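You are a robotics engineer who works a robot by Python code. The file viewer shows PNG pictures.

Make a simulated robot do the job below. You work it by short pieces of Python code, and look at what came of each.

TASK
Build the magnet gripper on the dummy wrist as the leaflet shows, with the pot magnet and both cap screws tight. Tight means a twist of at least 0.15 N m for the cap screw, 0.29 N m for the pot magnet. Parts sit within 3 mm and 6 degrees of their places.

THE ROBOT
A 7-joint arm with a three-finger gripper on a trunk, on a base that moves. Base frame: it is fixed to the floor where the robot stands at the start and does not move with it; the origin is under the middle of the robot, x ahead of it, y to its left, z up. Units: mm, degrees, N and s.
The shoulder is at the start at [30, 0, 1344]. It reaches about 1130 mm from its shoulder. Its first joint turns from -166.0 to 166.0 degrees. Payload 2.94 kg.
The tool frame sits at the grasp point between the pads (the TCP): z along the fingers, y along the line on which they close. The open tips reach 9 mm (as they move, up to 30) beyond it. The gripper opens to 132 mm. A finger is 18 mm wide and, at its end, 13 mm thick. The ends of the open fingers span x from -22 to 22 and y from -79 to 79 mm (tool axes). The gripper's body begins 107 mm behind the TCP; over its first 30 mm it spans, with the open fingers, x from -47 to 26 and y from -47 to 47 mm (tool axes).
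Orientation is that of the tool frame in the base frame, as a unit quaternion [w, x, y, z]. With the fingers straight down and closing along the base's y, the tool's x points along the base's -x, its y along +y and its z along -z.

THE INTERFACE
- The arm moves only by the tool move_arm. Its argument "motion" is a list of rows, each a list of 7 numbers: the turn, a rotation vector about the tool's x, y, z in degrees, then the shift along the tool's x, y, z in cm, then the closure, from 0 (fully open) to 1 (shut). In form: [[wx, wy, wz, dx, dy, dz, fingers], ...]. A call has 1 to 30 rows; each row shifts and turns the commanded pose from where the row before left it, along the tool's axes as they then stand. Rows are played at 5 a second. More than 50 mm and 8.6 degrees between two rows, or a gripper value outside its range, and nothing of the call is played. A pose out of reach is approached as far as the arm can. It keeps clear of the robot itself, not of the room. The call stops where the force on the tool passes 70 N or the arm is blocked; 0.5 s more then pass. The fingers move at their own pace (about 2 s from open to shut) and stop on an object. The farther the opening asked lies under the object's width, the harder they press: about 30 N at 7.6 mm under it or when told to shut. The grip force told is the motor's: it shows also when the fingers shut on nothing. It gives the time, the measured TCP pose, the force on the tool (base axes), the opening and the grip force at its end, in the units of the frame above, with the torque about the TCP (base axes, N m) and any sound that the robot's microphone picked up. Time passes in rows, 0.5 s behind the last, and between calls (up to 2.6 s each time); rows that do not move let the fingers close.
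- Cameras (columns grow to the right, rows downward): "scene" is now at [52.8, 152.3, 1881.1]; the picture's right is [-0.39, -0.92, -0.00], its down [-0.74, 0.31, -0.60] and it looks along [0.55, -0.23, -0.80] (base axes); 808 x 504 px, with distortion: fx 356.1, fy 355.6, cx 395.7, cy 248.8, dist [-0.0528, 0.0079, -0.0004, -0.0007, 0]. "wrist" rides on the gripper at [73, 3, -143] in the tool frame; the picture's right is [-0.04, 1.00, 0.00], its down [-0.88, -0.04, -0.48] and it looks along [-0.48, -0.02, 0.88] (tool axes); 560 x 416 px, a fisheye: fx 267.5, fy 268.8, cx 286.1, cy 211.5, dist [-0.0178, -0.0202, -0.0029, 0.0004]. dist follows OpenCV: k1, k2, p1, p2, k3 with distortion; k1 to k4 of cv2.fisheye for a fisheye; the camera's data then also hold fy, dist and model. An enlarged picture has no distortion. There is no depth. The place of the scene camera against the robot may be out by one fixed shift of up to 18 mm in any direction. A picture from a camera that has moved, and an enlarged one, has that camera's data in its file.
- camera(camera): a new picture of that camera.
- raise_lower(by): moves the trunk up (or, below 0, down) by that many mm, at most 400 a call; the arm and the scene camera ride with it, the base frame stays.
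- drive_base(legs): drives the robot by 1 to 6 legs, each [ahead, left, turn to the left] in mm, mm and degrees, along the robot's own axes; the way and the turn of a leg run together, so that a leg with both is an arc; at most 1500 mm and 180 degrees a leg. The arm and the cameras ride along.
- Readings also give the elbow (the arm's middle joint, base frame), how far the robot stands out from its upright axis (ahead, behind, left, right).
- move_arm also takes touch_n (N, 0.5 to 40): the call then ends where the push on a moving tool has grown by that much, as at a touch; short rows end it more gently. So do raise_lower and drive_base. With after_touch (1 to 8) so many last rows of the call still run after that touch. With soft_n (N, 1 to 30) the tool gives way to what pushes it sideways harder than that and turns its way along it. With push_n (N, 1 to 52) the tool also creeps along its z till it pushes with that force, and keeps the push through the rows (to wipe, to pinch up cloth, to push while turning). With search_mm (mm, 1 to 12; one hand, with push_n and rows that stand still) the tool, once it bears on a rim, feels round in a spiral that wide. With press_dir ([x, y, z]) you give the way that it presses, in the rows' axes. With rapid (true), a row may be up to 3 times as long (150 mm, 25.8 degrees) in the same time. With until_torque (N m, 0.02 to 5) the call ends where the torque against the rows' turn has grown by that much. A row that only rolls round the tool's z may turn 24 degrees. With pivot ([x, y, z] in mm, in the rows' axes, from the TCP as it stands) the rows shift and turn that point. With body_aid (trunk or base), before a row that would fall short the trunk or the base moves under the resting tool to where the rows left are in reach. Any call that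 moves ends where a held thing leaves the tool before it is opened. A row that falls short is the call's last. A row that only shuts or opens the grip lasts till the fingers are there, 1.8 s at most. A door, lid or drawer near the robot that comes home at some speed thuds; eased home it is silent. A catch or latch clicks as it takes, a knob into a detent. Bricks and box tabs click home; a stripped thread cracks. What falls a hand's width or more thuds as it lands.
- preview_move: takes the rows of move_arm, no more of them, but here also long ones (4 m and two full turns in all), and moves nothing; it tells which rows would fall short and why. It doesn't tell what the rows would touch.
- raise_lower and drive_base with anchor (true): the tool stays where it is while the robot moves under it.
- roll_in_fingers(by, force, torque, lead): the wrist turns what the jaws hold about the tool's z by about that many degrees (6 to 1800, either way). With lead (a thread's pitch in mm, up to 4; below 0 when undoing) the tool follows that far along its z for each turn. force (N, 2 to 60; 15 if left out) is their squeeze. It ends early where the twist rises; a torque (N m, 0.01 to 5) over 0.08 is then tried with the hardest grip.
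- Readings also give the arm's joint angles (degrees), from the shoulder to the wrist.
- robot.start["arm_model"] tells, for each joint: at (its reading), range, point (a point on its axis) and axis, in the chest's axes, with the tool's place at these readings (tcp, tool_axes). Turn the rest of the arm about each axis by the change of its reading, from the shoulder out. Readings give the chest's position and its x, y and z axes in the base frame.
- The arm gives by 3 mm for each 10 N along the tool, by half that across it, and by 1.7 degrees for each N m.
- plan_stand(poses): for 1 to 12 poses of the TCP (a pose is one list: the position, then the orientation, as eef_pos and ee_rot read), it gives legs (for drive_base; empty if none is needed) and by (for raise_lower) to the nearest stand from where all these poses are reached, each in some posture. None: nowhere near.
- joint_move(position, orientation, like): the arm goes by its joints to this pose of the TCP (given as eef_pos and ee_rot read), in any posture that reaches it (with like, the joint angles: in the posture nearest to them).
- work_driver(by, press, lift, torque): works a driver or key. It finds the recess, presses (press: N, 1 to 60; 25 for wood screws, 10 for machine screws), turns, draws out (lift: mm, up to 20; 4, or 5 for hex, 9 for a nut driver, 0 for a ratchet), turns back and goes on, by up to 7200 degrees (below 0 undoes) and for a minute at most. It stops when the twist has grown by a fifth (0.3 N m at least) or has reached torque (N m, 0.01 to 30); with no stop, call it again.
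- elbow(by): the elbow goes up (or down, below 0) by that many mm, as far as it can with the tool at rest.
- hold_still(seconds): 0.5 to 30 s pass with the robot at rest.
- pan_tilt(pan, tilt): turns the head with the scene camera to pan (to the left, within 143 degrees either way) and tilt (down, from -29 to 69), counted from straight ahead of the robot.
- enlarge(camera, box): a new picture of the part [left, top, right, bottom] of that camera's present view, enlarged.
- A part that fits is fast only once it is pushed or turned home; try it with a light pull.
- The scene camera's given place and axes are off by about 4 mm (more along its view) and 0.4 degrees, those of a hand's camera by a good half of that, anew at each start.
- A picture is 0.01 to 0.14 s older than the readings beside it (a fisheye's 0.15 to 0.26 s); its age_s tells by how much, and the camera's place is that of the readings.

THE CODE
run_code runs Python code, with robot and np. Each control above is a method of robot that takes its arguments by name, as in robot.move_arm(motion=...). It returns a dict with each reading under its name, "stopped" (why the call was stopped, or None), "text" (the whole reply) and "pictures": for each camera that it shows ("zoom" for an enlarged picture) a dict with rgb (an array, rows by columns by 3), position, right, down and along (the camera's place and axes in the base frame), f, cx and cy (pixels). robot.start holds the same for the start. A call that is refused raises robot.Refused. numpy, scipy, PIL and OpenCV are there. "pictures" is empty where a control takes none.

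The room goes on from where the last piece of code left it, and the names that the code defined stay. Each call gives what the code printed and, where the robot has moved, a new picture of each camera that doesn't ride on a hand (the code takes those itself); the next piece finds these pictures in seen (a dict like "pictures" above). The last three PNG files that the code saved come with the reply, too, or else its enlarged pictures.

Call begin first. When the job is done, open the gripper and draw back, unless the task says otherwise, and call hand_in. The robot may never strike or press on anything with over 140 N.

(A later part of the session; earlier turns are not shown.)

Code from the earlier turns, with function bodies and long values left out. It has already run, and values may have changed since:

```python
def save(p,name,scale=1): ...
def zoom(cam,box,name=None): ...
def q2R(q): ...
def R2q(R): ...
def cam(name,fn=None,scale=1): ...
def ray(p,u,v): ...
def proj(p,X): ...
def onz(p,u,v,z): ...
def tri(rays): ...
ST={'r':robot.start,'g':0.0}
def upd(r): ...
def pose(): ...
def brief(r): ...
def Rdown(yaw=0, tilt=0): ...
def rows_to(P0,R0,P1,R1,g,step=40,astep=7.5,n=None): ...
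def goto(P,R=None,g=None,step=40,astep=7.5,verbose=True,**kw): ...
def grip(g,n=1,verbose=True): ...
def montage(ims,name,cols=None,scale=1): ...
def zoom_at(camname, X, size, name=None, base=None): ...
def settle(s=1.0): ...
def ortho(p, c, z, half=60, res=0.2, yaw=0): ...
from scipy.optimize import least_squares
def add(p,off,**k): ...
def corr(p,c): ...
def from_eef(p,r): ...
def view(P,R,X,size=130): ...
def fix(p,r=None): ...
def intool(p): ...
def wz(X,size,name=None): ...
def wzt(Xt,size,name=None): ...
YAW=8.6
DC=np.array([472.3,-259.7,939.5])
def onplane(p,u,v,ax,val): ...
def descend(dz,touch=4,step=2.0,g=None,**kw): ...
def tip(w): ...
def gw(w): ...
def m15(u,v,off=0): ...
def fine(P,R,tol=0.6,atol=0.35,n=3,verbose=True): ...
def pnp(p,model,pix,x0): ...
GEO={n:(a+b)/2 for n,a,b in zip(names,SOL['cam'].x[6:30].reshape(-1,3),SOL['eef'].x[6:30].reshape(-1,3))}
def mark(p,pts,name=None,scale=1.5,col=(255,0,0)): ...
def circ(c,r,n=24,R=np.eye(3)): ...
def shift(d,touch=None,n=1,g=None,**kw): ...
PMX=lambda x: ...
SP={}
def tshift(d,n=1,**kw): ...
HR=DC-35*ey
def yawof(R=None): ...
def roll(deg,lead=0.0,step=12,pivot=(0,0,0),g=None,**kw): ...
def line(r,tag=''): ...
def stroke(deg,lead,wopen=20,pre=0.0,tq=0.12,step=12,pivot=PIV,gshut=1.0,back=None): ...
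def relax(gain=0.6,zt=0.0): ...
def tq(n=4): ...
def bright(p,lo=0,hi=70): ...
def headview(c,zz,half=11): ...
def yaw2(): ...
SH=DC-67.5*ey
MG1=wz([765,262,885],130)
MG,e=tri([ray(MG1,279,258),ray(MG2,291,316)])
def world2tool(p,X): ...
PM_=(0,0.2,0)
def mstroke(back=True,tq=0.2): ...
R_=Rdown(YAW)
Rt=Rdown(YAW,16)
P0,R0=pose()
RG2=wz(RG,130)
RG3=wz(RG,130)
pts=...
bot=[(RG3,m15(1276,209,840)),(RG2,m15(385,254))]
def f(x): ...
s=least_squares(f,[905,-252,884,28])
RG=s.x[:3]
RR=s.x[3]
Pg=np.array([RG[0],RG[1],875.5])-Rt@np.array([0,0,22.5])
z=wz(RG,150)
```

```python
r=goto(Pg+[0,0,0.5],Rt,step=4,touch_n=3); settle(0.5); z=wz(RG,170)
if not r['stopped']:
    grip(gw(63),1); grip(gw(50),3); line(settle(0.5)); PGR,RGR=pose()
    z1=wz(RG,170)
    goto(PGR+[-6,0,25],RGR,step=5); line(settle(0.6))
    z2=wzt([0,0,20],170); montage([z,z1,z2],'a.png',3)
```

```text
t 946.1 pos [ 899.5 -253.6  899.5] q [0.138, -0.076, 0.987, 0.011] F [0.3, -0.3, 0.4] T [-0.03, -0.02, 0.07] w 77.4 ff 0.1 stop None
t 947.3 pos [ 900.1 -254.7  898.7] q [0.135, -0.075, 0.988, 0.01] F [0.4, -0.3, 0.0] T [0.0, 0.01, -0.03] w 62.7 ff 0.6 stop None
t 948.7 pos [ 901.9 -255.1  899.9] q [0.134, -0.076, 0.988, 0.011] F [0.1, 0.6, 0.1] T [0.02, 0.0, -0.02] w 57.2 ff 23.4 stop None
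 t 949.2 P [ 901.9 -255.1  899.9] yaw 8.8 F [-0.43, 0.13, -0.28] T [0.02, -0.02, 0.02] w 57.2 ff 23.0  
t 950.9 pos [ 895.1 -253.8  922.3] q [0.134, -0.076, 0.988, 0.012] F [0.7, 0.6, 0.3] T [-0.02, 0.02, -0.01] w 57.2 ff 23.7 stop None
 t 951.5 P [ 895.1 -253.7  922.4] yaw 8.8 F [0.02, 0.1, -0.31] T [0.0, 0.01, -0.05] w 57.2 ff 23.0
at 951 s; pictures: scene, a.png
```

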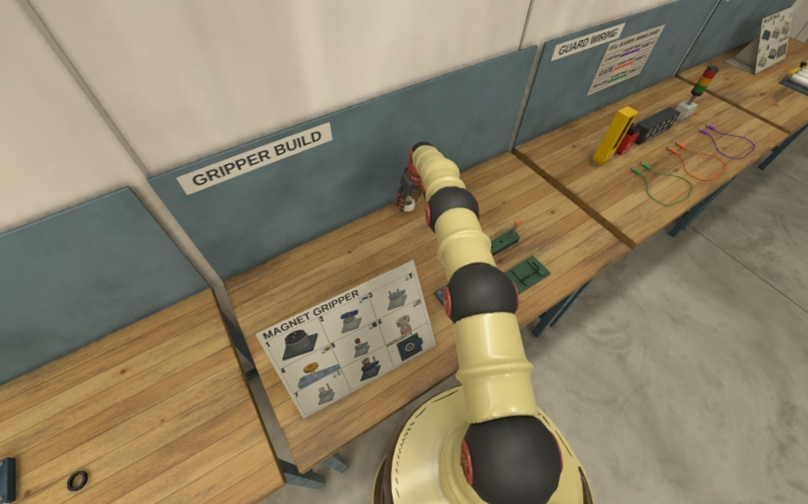

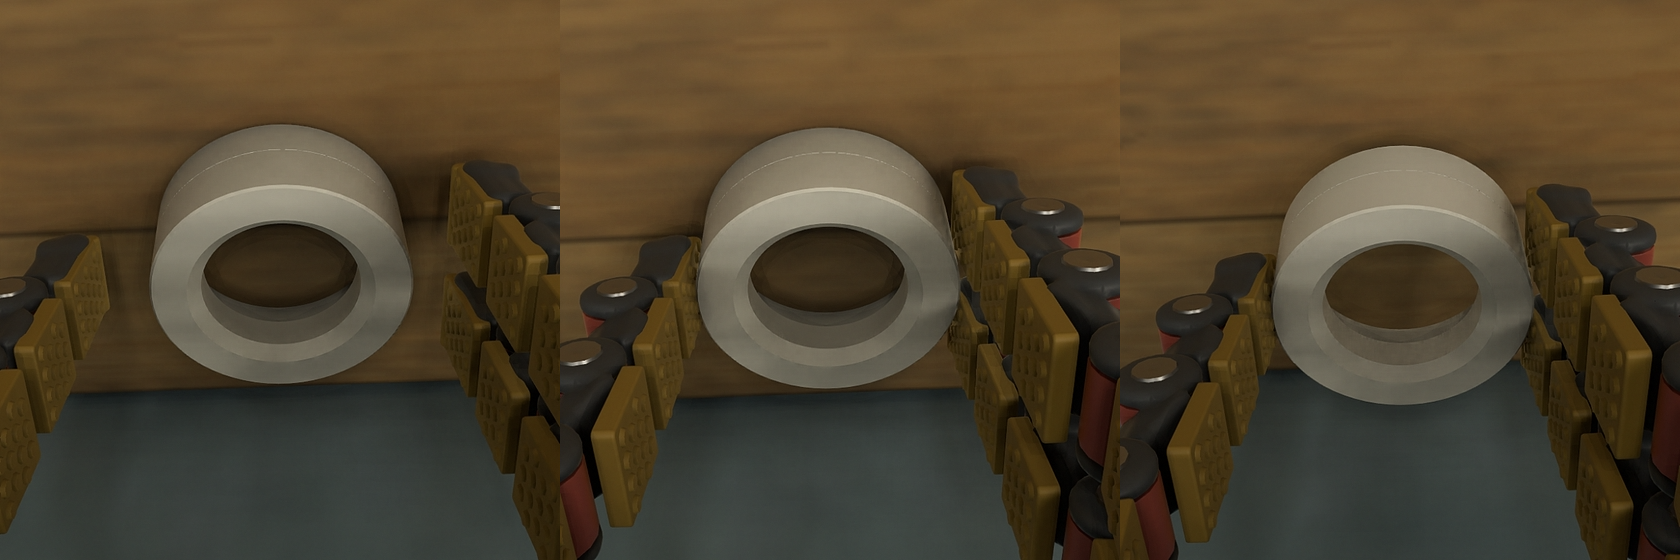

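```python
goto([740,-240,925],RGR,step=25,verbose=False); goto([740,-240,905],RGR,step=5,touch_n=3)
r=shift([0,0,-12],touch=3,n=15); line(settle(0.5)); P1,R1=pose()
RG4=RG+(P1-PGR)*[1,1,0]; print(RG4)
if r['stopped']:
    grip(gw(78),2); goto(P1-R1@np.array([0,0,50.]),R1,step=8,verbose=False)
    Rv=Rdown(YAW+90); goto([RG4[0],RG4[1],960],Rv,verbose=False); goto([RG4[0],RG4[1],925],Rv,step=10,touch_n=3); settle(0.8)
    z=wz(RG4,150); mark(z,circ(RG4,RR),'a.png')
```

```text
t 955.4 pos [ 738.1 -241.5  905.1] q [0.135, -0.076, 0.988, 0.012] F [-0.2, 0.5, -0.8] T [0.02, 0.01, -0.02] w 57.2 ff 23.2 stop None
t 958.2 pos [ 739.4 -240.4  898.1] q [0.135, -0.076, 0.988, 0.012] F [1.2, 0.2, 0.2] T [-0.01, -0.02, 0.0] w 57.2 ff 23.5 stop stopped in row 12: the force on the tool changed by as much as was asked; the commanded pose now lies on the row's line, as far along as the tool got
 t 958.7 P [ 739.2 -240.5  898.1] yaw 8.8 F [0.53, 0.24, 0.64] T [-0.02, 0.02, 0.02] w 57.2 ff 22.9  
[ 744.89 -237.38  883.37]
t 959.9 pos [ 739.2 -240.3  898. ] q [0.134, -0.076, 0.988, 0.012] F [-0.4, 0.8, 0.3] T [0.02, -0.01, -0.01] w 78.3 ff 0.0 stop None
t 966.9 pos [ 746.2 -237.8  923.3] q [0.0, 0.759, -0.651, 0.001] F [-0.4, -0.2, 0.3] T [0.03, -0.02, -0.04] w 78.3 ff 0.0 stop None
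at 968 s; pictures: scene, a.png
```

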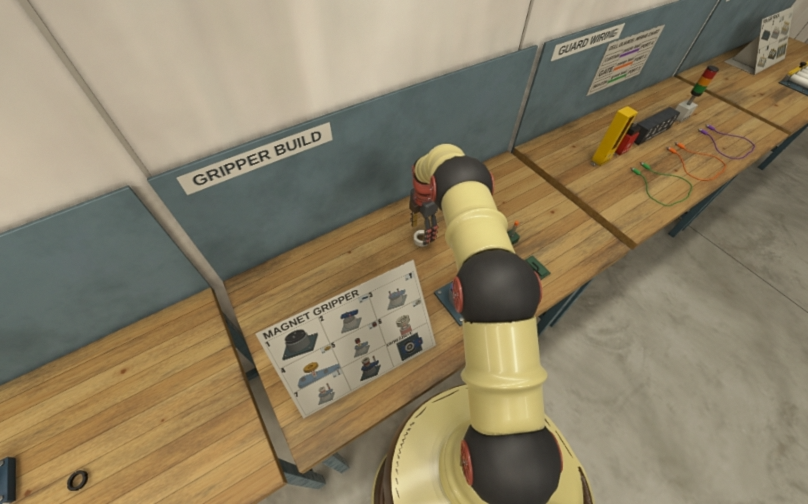

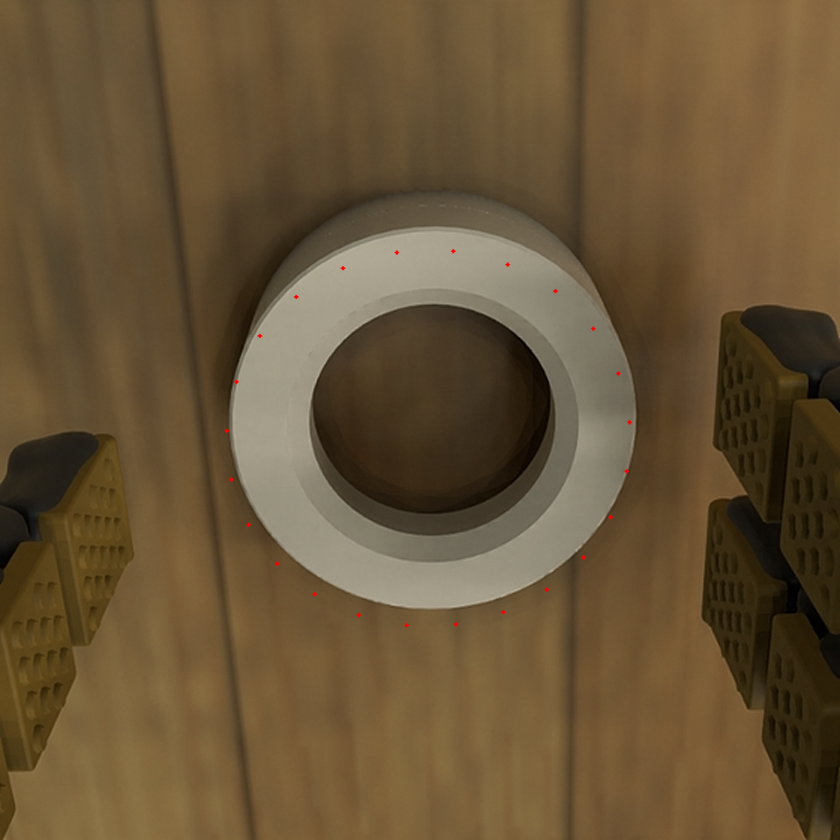

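```python
def fitc(t,pix,r=None,zz=None,x0=(0,0,30,29)):
    def f(x):
        o=[np.linalg.norm(onplane(t,*uv,2,x[2])[:2]-x[:2])-x[3] for uv in pix]
        if r is not None: o.append(10*(x[3]-r))
        if zz is not None: o.append(10*(x[2]-zz))
        return o
    s=least_squares(f,x0); return s.x,np.abs(s.fun).max()
t=intool(z); P0,R0=pose(); pix=[m15(*p) for p in [(230,425),(636,412),(430,227),(436,609)]]
h,e=fitc(t,pix,zz=P0[2]-883); print(h,e)
r=tshift([h[0],h[1]-0.1,P0[2]-892.5],n=8,touch=3); settle(0.5)
if not r['stopped']:
    grip(gw(63),1); grip(gw(47),3); line(settle(0.5)); ZRG=pose()[0][2]
    P0,R0=pose(); goto(P0+[0,0,30],R0,step=5); line(settle(0.6))
RH=wzt([0,0,15],150,'a.png')
```

```text
[ 2.    2.28 40.2  28.92] 0.028785028263801138
t 969.6 pos [ 744.3 -239.4  894.1] q [0.0, 0.759, -0.651, 0.001] F [0.1, 0.4, 0.0] T [0.02, -0.04, -0.01] w 78.3 ff 0.1 stop None
t 971.1 pos [ 744.5 -239.3  894.1] q [0.0, 0.758, -0.652, 0.0] F [-0.2, -0.1, 0.7] T [0.04, 0.0, -0.03] w 63.0 ff 0.1 stop None
t 972.5 pos [ 744.5 -239.2  894.5] q [0.0, 0.758, -0.652, -0.002] F [-1.2, 0.0, 0.4] T [0.01, 0.0, -0.04] w 56.7 ff 26.0 stop None
 t 973.0 P [ 744.5 -239.2  894.6] yaw 98.6 F [-0.36, 0.03, -0.06] T [-0.04, -0.04, 0.0] w 56.7 ff 26.5  
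t 974.7 pos [ 743.9 -238.3  924.6] q [0.0, 0.758, -0.652, -0.002] F [1.2, 0.3, -1.3] T [0.03, -0.01, 0.02] w 56.7 ff 26.2 stop None
 t 975.3 P [ 743.7 -238.8  925.1] yaw 98.6 F [-0.11, 0.32, -0.07] T [0.02, -0.01, 0.0] w 56.7 ff 26.0
at 975 s; pictures: scene, a.png
```

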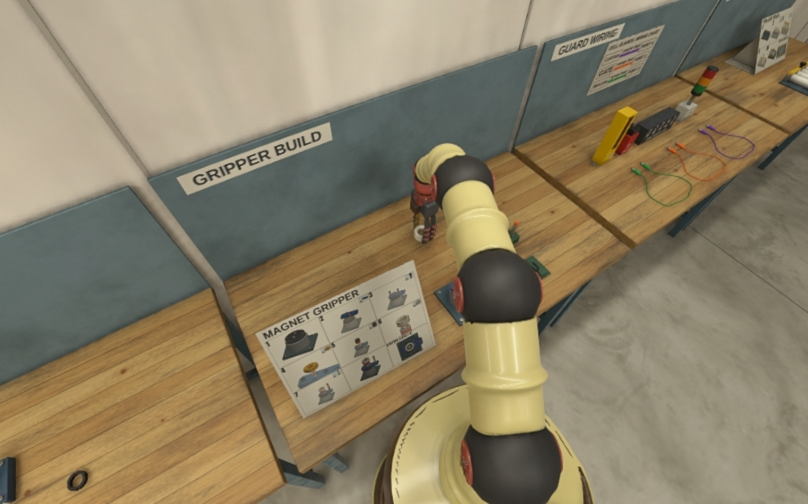

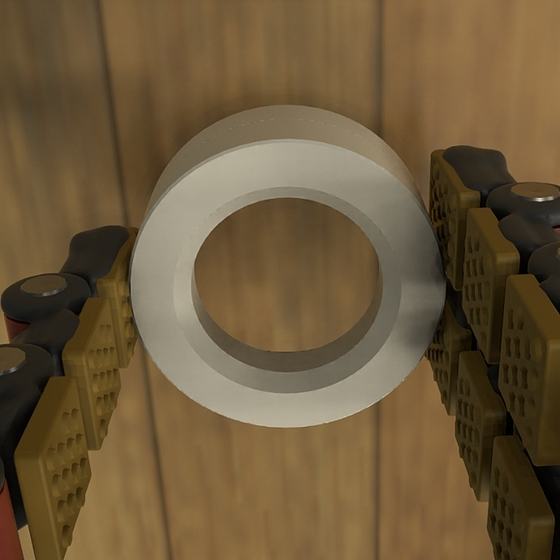

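```python
t=intool(RH); rh,e=fitc(t,[(131,285),(446,278),(286,139),(290,428)],r=28.9); print(rh,e, onplane(t,285,105,2,rh[2]+22.5))
goto([744,-239,1085],Rv,verbose=False); Pt=DC-Rv@np.array([rh[0],rh[1],0]); Pt[2]=1085
goto(Pt,Rv,step=30,verbose=False); Pt[2]=1051; goto(Pt,Rv,step=8,touch_n=3); fine(Pt,Rv,n=2)
MT=np.array([DC[0],DC[1],1009.5])
z=wzt([15,0,35],190); mark(z,np.vstack([circ(SH,7),circ(MT,10),circ(MT,17.9),circ(HR+[0,0,7],6.5),GEO['A'],GEO['C']]),'a.png',2)
zoom('scene',[440,250,495,295],'b.png')
```

```text
[ 1.47  0.23 10.63 28.9 ] 0.1668408533597514 [30.64  0.89 33.13]
t 982.2 pos [ 474.3 -259.2 1050.4] q [-0.001, 0.759, -0.651, 0.001] F [-0.7, -0.3, -0.1] T [0.01, -0.01, 0.01] w 56.7 ff 25.9 stop None
at [ 472.  -257.7 1052.1] err [-0.3   0.51  1.1 ] aerr [-0.1   0.24 -0.25] F [-0.38, 0.0, -0.65]
at 985 s; pictures: scene, a.png, b.png
```

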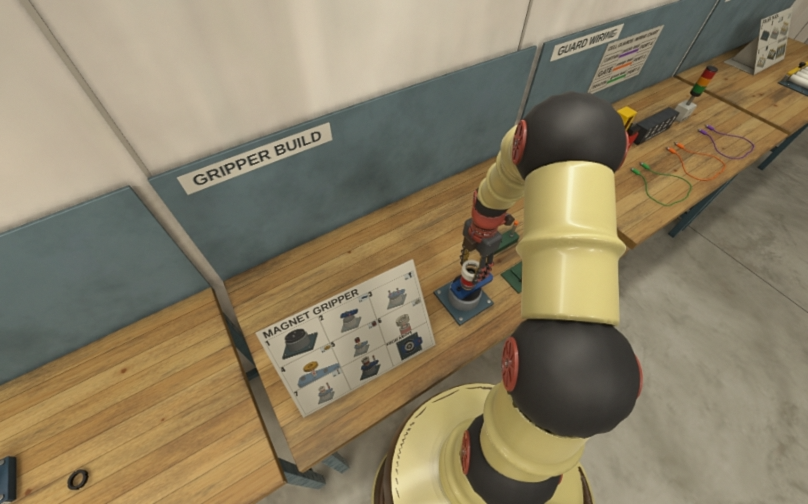

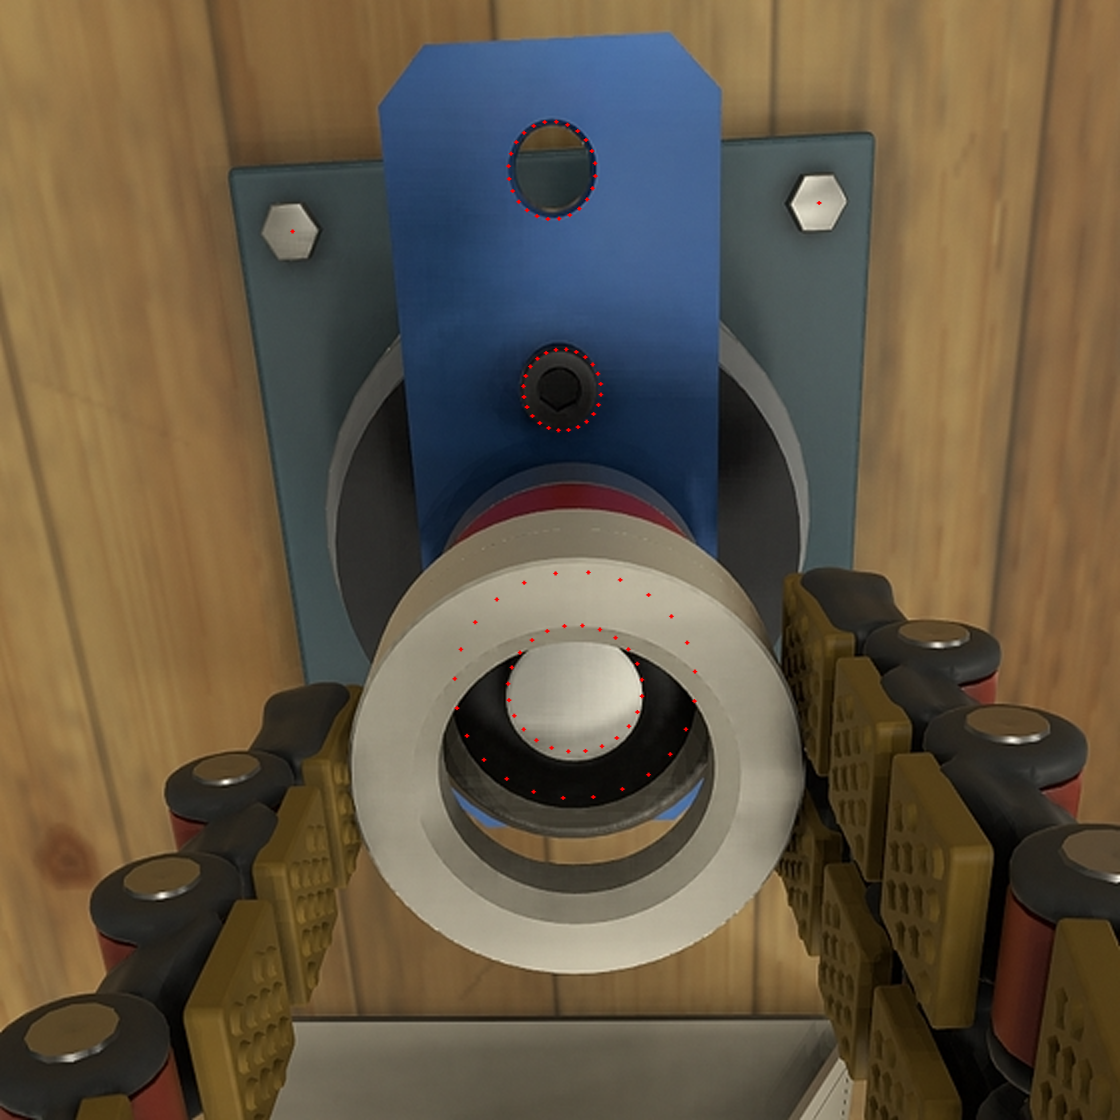

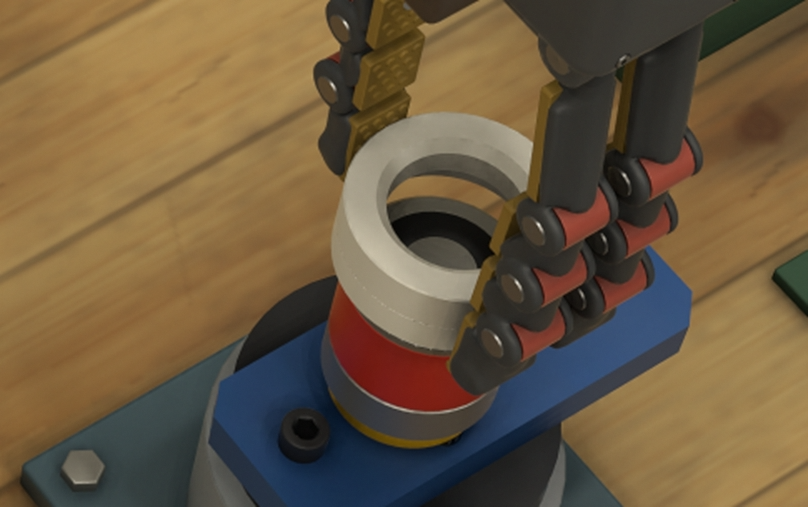

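```python
t=intool(z); f2=lambda u,v:((u+.5)/2-.5,(v+.5)/2-.5)
for zz in [39.5,40.5,41.5,42.5]: print(onplane(t,*f2(574,697),2,zz),np.linalg.norm(onplane(t,*f2(506,697),2,zz)-onplane(t,*f2(643,694),2,zz)))
print(world2tool(z,MT+[0,0,2]))
h=(onplane(t,*f2(574,697),2,40.5)+world2tool(z,MT+[0,0,2]))/2
tshift([h[0]-rh[0],h[1]-rh[1],0]); r=descend(22,touch=5,step=0.8); line(settle(0.6))
z=wzt([0,0,20],150,'a.png'); zoom('scene',[440,250,495,295],'b.png')
```

```text
[ 1.72 -0.25 39.5 ] 19.997398492136966
[ 1.32 -0.26 40.5 ] 20.106922154055436
[ 0.92 -0.26 41.5 ] 20.216445815973906
[ 0.53 -0.27 42.5 ] 20.32596947789238
[ 1.44 -0.11 41.21]
t 985.4 pos [ 472.  -257.9 1052.1] q [0.002, 0.757, -0.654, -0.001] F [0.4, -1.0, -0.5] T [0.02, 0.02, 0.0] w 56.7 ff 26.3 stop None
t 990.3 pos [ 471.4 -257.3 1036.1] q [0.001, 0.757, -0.654, -0.001] F [0.4, 1.7, -0.4] T [0.05, -0.09, 0.0] w 56.7 ff 25.8 stop stopped in row 22: the force on the tool changed by as much as was asked; the commanded pose now lies on the row's line, as far along as the tool got
 t 990.9 P [ 471.5 -257.3 1036.1] yaw 98.4 F [-1.12, 2.06, -0.47] T [0.06, -0.07, 0.02] w 56.7 ff 25.9
at 991 s; pictures: scene, a.png, b.png
```

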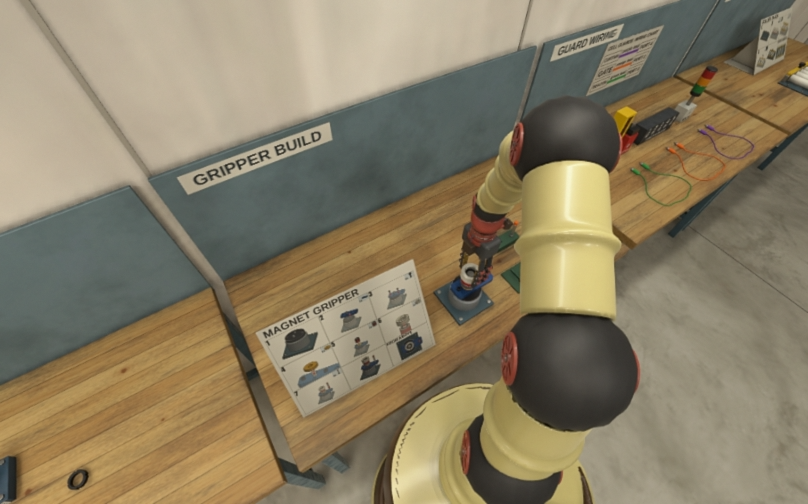

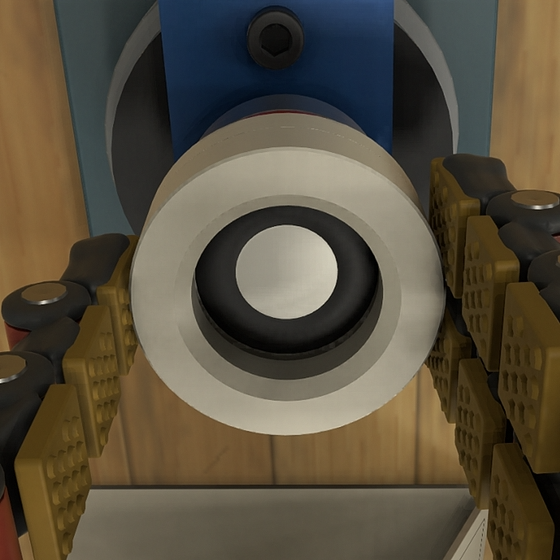

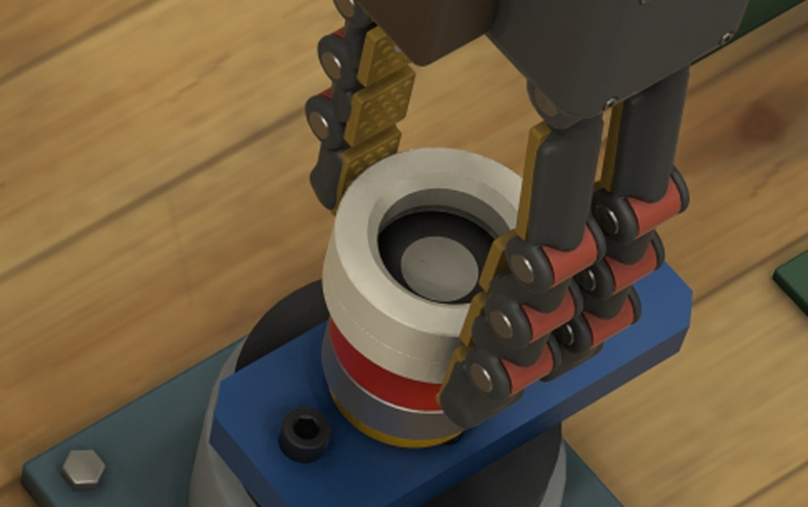

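```python
r=upd(robot.move_arm(motion=[[0,0,0,0,0,0,ST['g']]]*12,push_n=18)); print(r['text'])
z1=wzt([0,0,20],150); montage([z,z1],'a.png',2,1.5); zoom('scene',[450,260,490,292],'b.png')
```

```text
time_s: 993.5
eef_pos: [471.6, -257.2, 1035.9]
ee_rot: [0.004, 0.756, -0.654, 0.0]
force: [-5.7, 1.4, 18.2]
mean force: [-5.5, 2.36, 16.77]
torque: [0.01, 0.19, -0.02]
grip_width: 56.7
finger_force: 25.8
joint angles: [30.1, 14.8, 44.0, 91.4, -0.7, 30.0, -127.8]
elbow: [261.5, -138.3, 1641.1]
joints allow a turn about the tool's z of: [300.0, -40.0]
trunk travel left (down, up): [-410.0, 130.0]
robot x, y, heading: [5.0, -2.6, -0.1]
stands out: [539.0, 270.0, 274.0, 352.0]
chest position: [1.3, -0.4, 1344.2]
chest axes: [[1.0, 0.0, -0.0013], [0.0, 1.0, -0.0001], [0.0013, 0.0001, 1.0]]
head pan, tilt: [-22.8, 53.3]
at 994 s; pictures: scene, a.png, b.png
```

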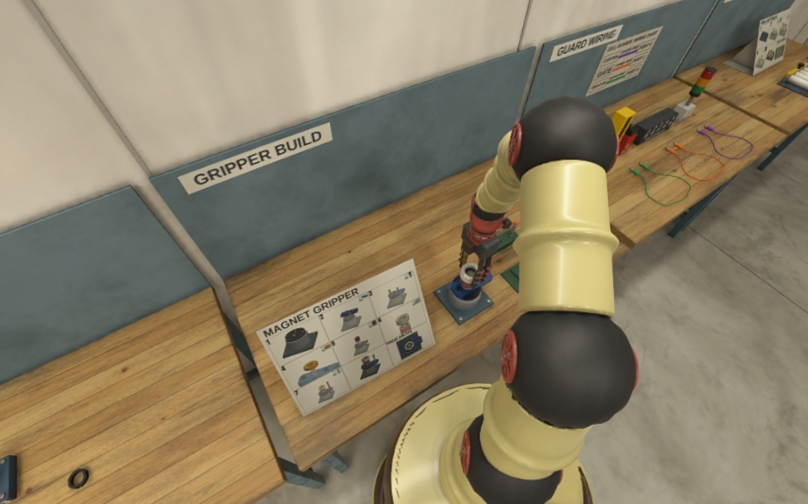

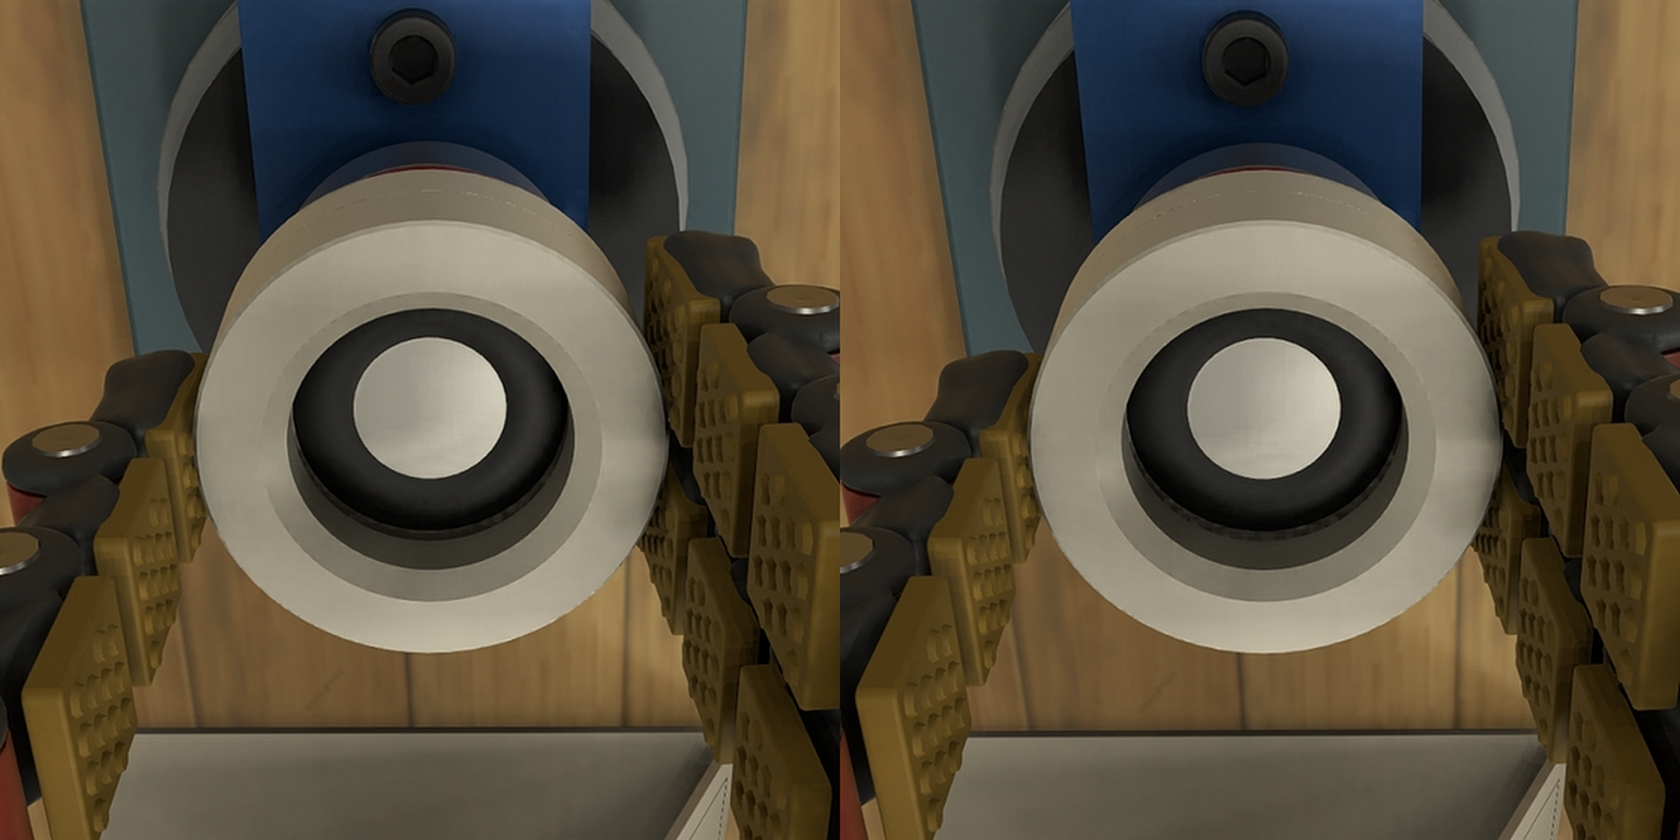

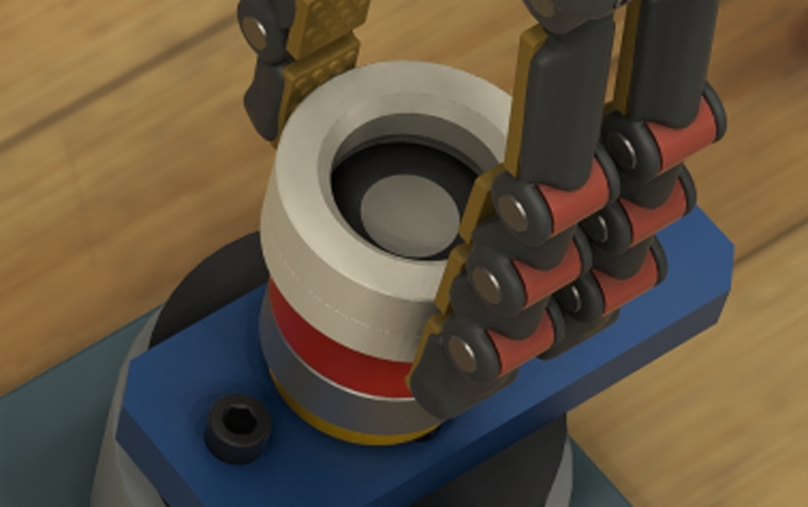

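```python
def oncyl(p,u,v,c,r,far=False):
    o,d=ray(p,u,v); a=d[:2]@d[:2]; b=2*(o[:2]-c[:2])@d[:2]; cc=(o[:2]-c[:2])@(o[:2]-c[:2])-r*r
    s=(-b+(1 if far else -1)*np.sqrt(b*b-4*a*cc))/(2*a); return o+s*d
print('on bench: top',oncyl(RG3,*m15(1278,293,840),RG,RR)[2],'seam',oncyl(RG3,*m15(1277,244,840),RG,RR)[2],'bottom',oncyl(RG3,*m15(1276,209,840),RG,RR)[2])
rb=np.linalg.norm(onz(RG3,*m15(1155,455,840),RG[2]-3)-onz(RG3,*m15(1398,450,840),RG[2]-3))/2; print('bore r',rb)
print('bore top',oncyl(RG3,*m15(1279,556,840),RG,rb,True)[2],'bore low',oncyl(RG3,*m15(1279,524,840),RG,rb,True)[2])
zz_=wzt([-15,0,20],50,'a.png')
t=intool(z1); rh2,e=fitc(t,[m15(1030,440,840),m15(1502,430,840),m15(1262,220,840),m15(1266,653,840)],r=28.9); print('ring top',rh2)
for zz in [22,23,24,25,26,27]: print(onplane(t,*m15(1264,408,840),2,zz),np.linalg.norm(onplane(t,*m15(1187,409,840),2,zz)-onplane(t,*m15(1340,406,840),2,zz)))
print('bore top',oncyl(t,*m15(1266,570,840),rh2,rb,True),'bore low',oncyl(t,*m15(1266,540,840),rh2,rb,True),'black edge',oncyl(t,*m15(1266,531,840),rh2,17.9,True))
print(np.linalg.norm(onz(MG1,238,258,MG[2])-onz(MG1,319,257,MG[2])))
```

```text
on bench: top 883.2723583885652 seam 870.0223706798351 bottom 859.8082684465938
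bore r 17.783658776240557
bore top 880.8570159244467 bore low 872.8556438500232
ring top [ 1.64  0.11 10.5  28.9 ]
[ 2.78  0.   22.  ] 19.750485837645762
[ 2.35 -0.01 23.  ] 19.870123983128572
[ 1.91 -0.02 24.  ] 19.989762128611385
[ 1.48 -0.02 25.  ] 20.1094002740942
[ 1.04 -0.03 26.  ] 20.229038419577016
[ 0.61 -0.04 27.  ] 20.348676565059826
bore top [-16.13  -0.55  12.95] bore low [-16.14  -0.47  21.01] black edge [-16.25  -0.45  23.76]
20.16380549295279
at 994 s; pictures: a.png
```

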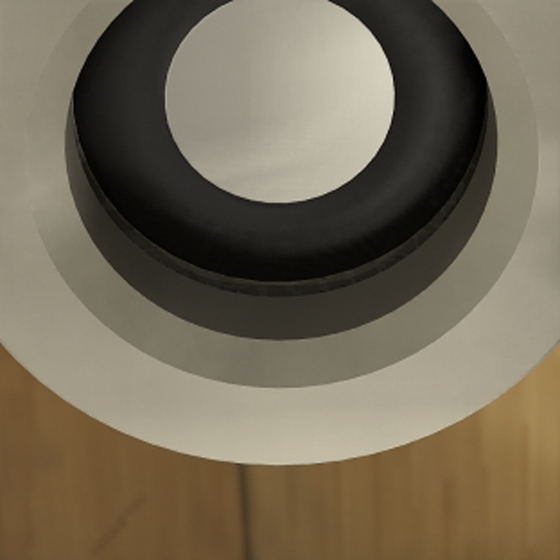

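```python
for i in range(3):
    F=relax(0.8); print(F)
line(settle(0.5))
for i in range(3):
    tshift([0,0,-0.7]); line(settle(0.6),'pull')
    if ST['r']['mean force'][2]<-3: break
z2=wzt([0,0,20],150); montage([z1,z2],'a.png',2,1.5)
```

```text
[-6.58  2.56 18.46]
[-2.49  1.7   8.74]
[1.18 0.76 1.46]
 t 996.8 P [ 471.5 -257.3 1035.9] yaw 98.4 F [2.5, 1.59, 1.51] T [-0.02, 0.05, 0.0] w 56.7 ff 25.7  
t 997.3 pos [ 471.5 -257.3 1035.9] q [0.002, 0.757, -0.653, -0.001] F [3.4, 1.1, -1.2] T [-0.03, 0.02, 0.0] w 56.7 ff 25.7 stop None
pull t 997.9 P [ 471.5 -257.3 1035.9] yaw 98.4 F [3.02, 1.03, -0.97] T [-0.03, -0.01, 0.0] w 56.7 ff 25.3  
t 998.2 pos [ 471.5 -257.3 1035.9] q [0.002, 0.757, -0.653, -0.001] F [3.2, 1.8, -1.3] T [-0.01, 0.02, 0.06] w 56.7 ff 25.6 stop None
pull t 998.8 P [ 471.4 -257.3 1035.9] yaw 98.4 F [3.42, 1.53, -0.9] T [-0.05, -0.02, -0.02] w 56.7 ff 25.8  
t 999.1 pos [ 471.4 -257.3 1035.9] q [0.002, 0.757, -0.653, -0.001] F [3.7, 0.9, -3.7] T [-0.02, -0.06, 0.03] w 56.7 ff 26.1 stop None
pull t 999.7 P [ 471.4 -257.3 1035.9] yaw 98.4 F [3.41, 1.65, -3.73] T [-0.03, -0.01, 0.0] w 56.7 ff 25.7
at 1000 s; pictures: scene, a.png
```

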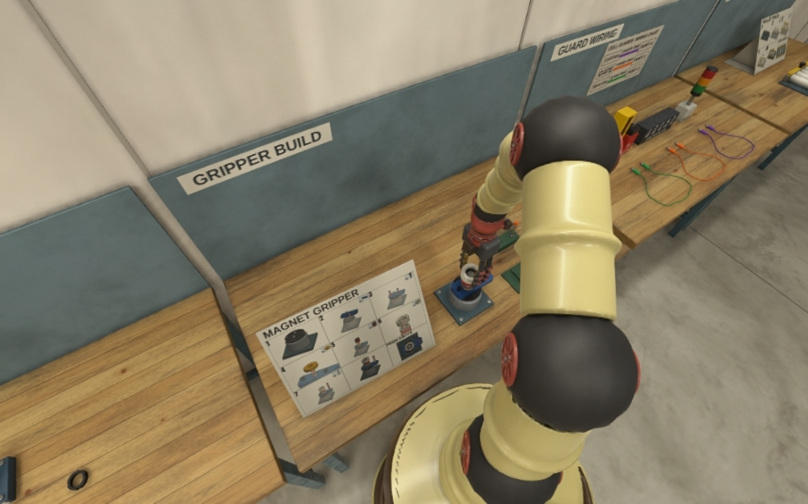

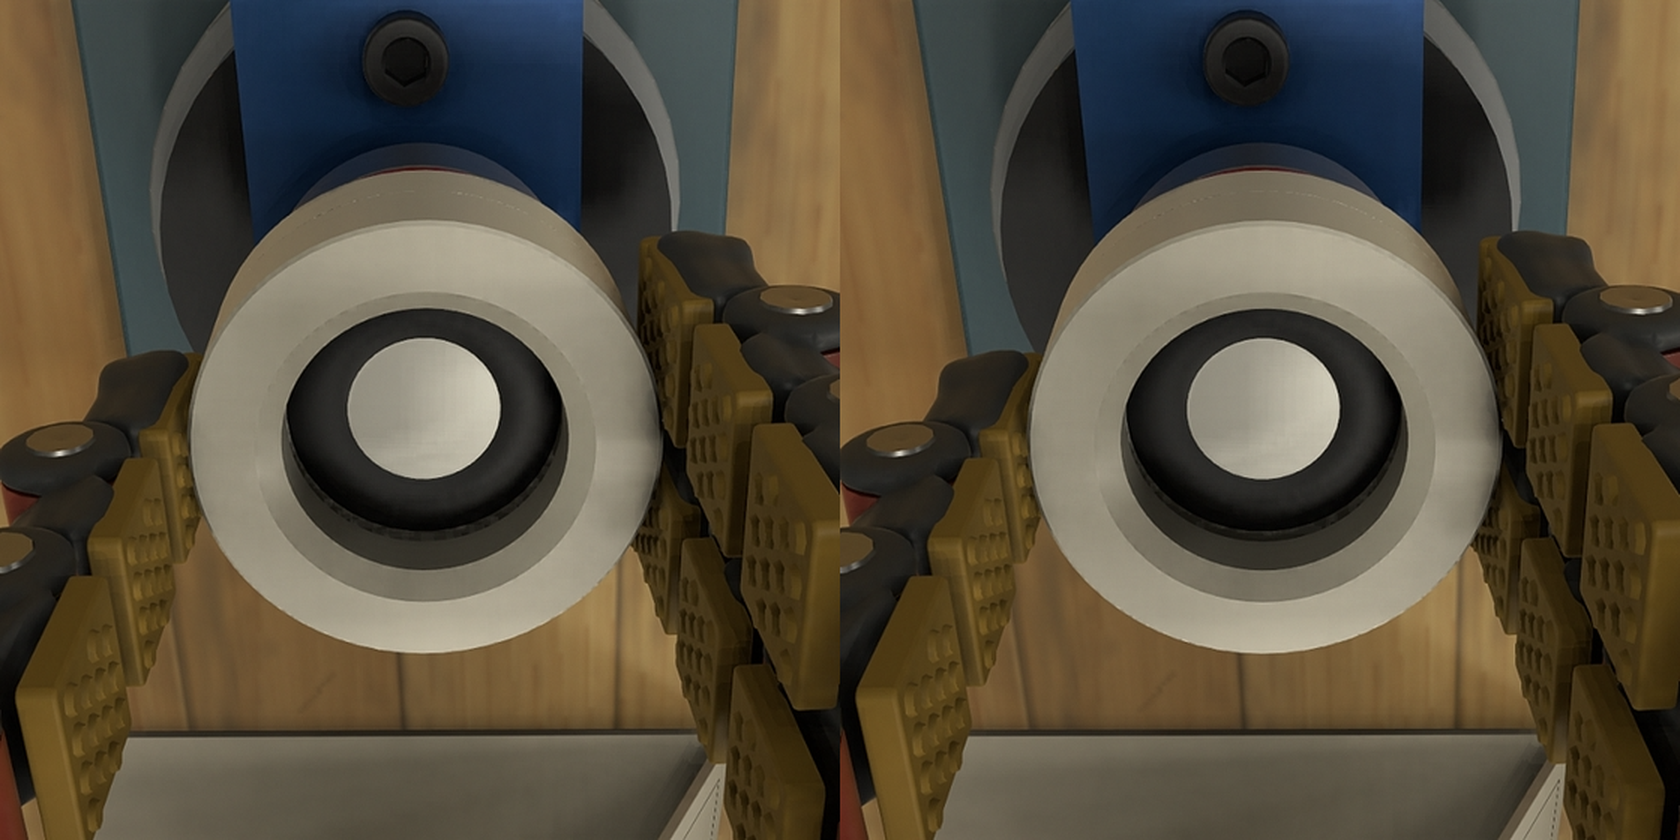

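```python
r=upd(robot.move_arm(motion=[[0,0,0,0,0,0,ST['g']]]*12,push_n=22)); line(r)
relax(0.8); relax(0.8); line(settle(0.5))
grip(gw(76),2); P0,R0=pose(); goto(P0+[0,0,50],R0,step=10,verbose=False)
SN=SP['sens']
goto([SN[0],SN[1],1085],Rv,g=gw(30),verbose=False); goto([SN[0],SN[1],1005],Rv,step=15,touch_n=3); fine([SN[0],SN[1],1005],Rv,n=1)
z=wz(SN-[0,0,30],110); mark(z,np.vstack([circ(SN,6.2),circ(SN*[1,1,0]+[0,0,890],9)]),'a.png'); zoom('scene',[445,255,495,295],'b.png')
```

```text
t 1002.3 P [ 471.5 -257.2 1035.8] yaw 98.3 F [-2.17, 1.73, 19.85] T [-0.04, 0.19, 0.02] w 56.7 ff 25.8  
 t 1004.8 P [ 471.5 -257.2 1035.8] yaw 98.3 F [3.16, 0.56, 3.72] T [-0.02, 0.13, 0.01] w 56.7 ff 26.3  
t 1006.8 pos [ 471.8 -257.6 1033.9] q [0.004, 0.757, -0.654, -0.002] F [1.2, -0.6, -0.6] T [0.03, -0.01, 0.04] w 76.1 ff 0.0 stop None
t 1014.8 pos [ 619.4 -536.5 1003.4] q [-0.002, 0.76, -0.65, 0.0] F [0.2, 0.0, 0.2] T [0.0, 0.01, 0.02] w 29.7 ff 0.0 stop None
at [ 617.6 -536.2 1005.3] err [ 1.6  -0.37  0.3 ] aerr [ 0.25 -0.06 -0.16] F [-0.02, 0.27, 0.2]
at 1016 s; pictures: scene, a.png, b.png
```

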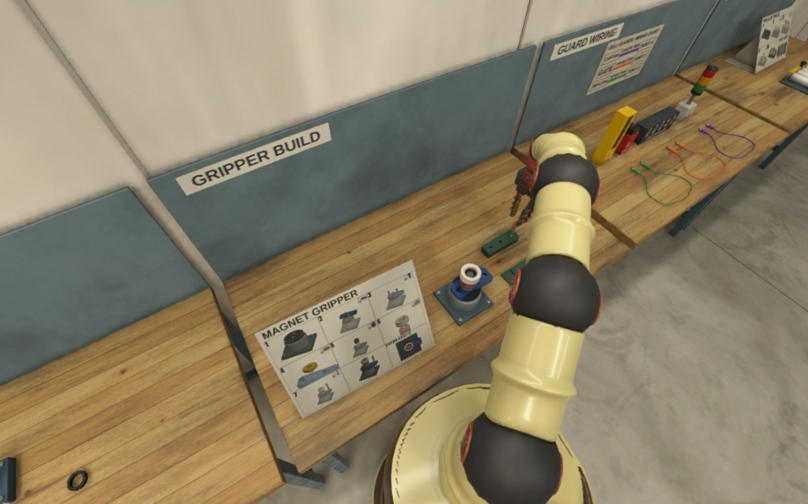

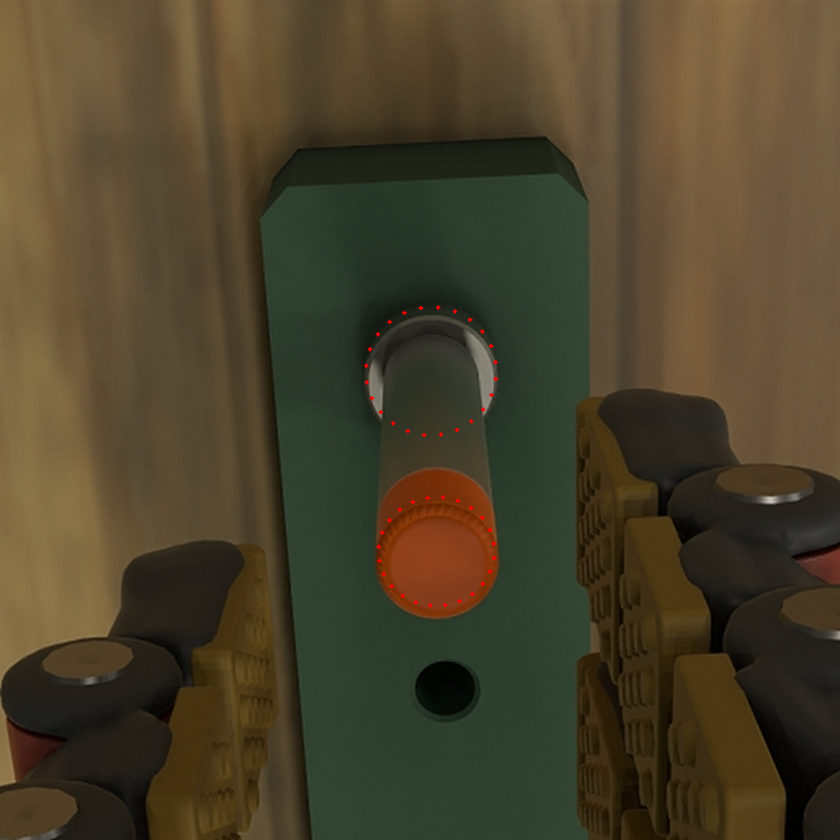

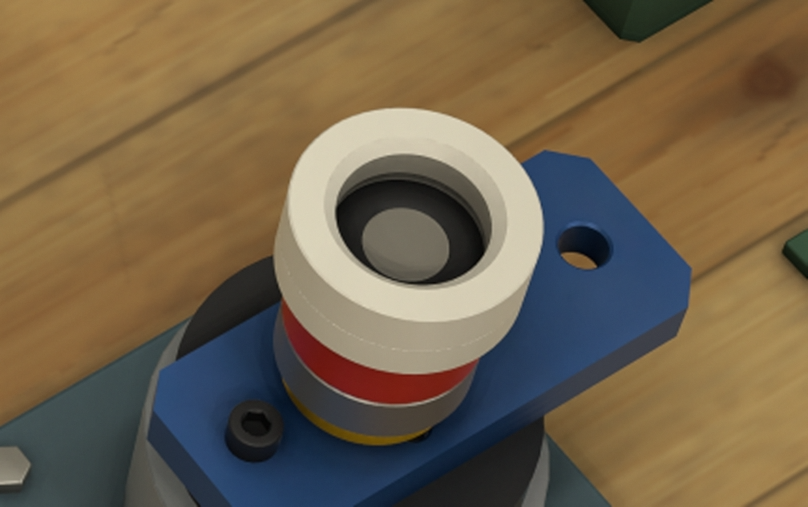

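```python
t=intool(z); P0,R0=pose(); h1=onplane(t,*m15(437,563),2,P0[2]-959.5); h2=onplane(t,*m15(432,379),2,P0[2]-891.5); print(h1,h2)
h=(h1+h2)/2
r=tshift([h[0],h[1]-0.6,P0[2]-954],n=10,touch=3); settle(0.6)
z=wzt([0,0,25],120,'a.png')
```

```text
[-0.36  1.32 45.8 ] [ -0.27   1.6  113.8 ]
t 1018.9 pos [ 615.9 -536.1  954.7] q [-0.002, 0.757, -0.653, -0.001] F [-0.2, 1.5, 0.0] T [0.03, 0.01, 0.0] w 29.7 ff 0.1 stop None
at 1020 s; pictures: scene, a.png
```

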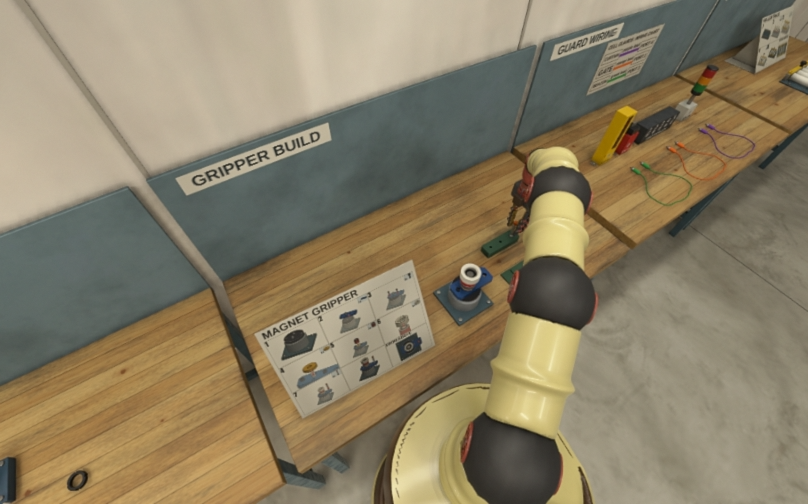

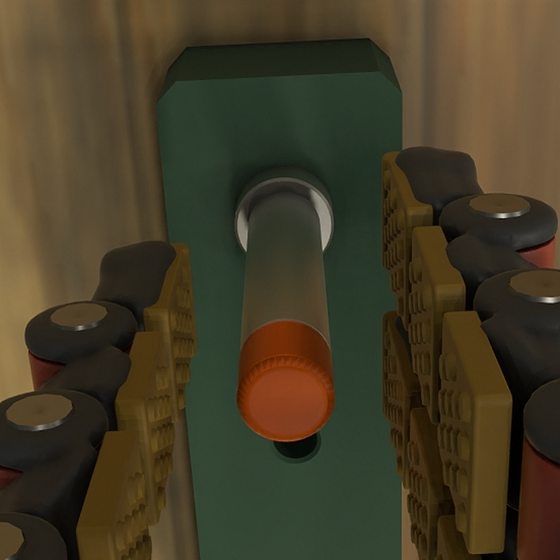

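```python
t=intool(z); h1=onplane(t,286,400,2,-5); h2=onplane(t,284,222,2,63); print(h1,h2)
h=(h1+h2)/2; tshift([h[0],h[1]-0.6,0]); grip(gw(17),1); grip(1.0,3); line(settle(0.5)); ZSN=pose()[0][2]
P0,R0=pose(); r=goto(P0+[0,0,40],R0,step=3,touch_n=8); line(settle(0.6))
SHD=wzt([0,0,50],110,'a.png'); zoom('scene',[485,195,540,255],'b.png')
```

```text
[-0.81 -0.68 -5.  ] [-0.64 -0.57 63.  ]
t 1020.0 pos [ 617.7 -534.6  953.9] q [-0.002, 0.757, -0.653, -0.001] F [0.4, 0.1, -0.7] T [0.02, 0.0, 0.03] w 29.7 ff 0.1 stop None
t 1021.0 pos [ 617.4 -534.7  954.3] q [0.002, 0.757, -0.653, 0.0] F [0.7, -0.6, 0.2] T [-0.01, 0.02, 0.02] w 16.9 ff 0.0 stop None
t 1022.4 pos [ 616.7 -535.   955.3] q [0.001, 0.758, -0.653, 0.001] F [0.3, 1.0, -1.1] T [-0.03, -0.04, -0.04] w 11.9 ff 29.8 stop None
 t 1022.9 P [ 616.7 -535.   955.3] yaw 98.5 F [0.2, -0.57, 0.24] T [0.03, 0.0, -0.02] w 11.9 ff 30.1  
t 1026.2 pos [ 616.4 -534.5  996.2] q [0.001, 0.758, -0.653, 0.001] F [-0.1, -0.1, -1.2] T [-0.02, 0.01, -0.01] w 11.9 ff 30.3 stop None
 t 1026.8 P [ 616.4 -534.6  996. ] yaw 98.5 F [0.02, 0.02, -0.62] T [-0.02, 0.01, 0.01] w 11.9 ff 30.1
at 1027 s; pictures: scene, a.png, b.png
```

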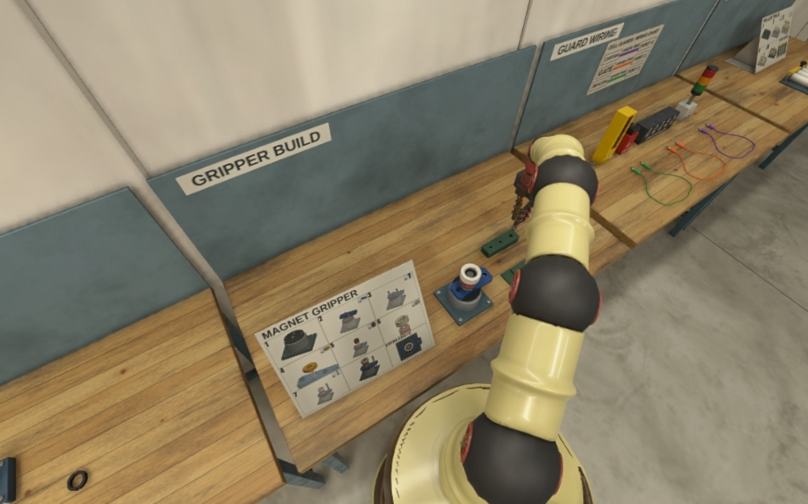

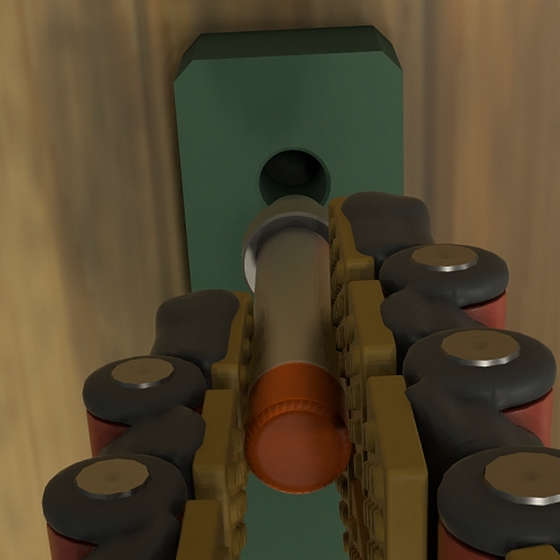

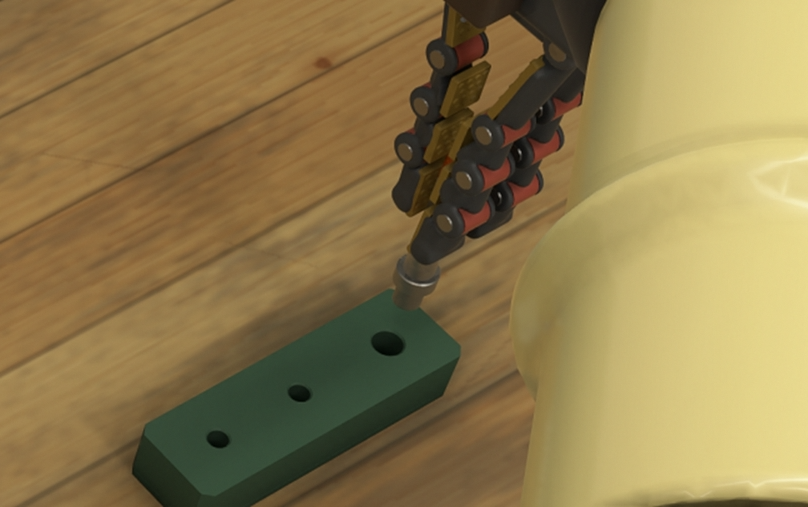

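```python
t=intool(SHD); top=onplane(t,298,446,2,-4.5); cl=onplane(t,243,262,2,64); cn=onplane(t,293,214,2,64); print(top,cl,cn)
sx=cn[0]-9.0; sy=cl[1]+9.0; print(sx,sy,'tip',onplane(t,296,195,0,sx+5.5))
goto([616,-535,1075],Rv,verbose=False); Pt=SH-Rv@np.array([sx,sy,0]); Pt[2]=1075
goto(Pt,Rv,step=25,verbose=False); settle(0.5)
z=wzt([0,0,80],130); mark(z,np.vstack([circ(SH,7)]),'a.png')
```

```text
[ 1.01  0.14 -4.5 ] [ 0.27 -8.43 64.  ] [ 8.27  0.34 64.  ]
-0.7275970779512448 0.5671772762751193 tip [ 4.77  0.92 86.04]
at 1032 s; pictures: scene, a.png
```

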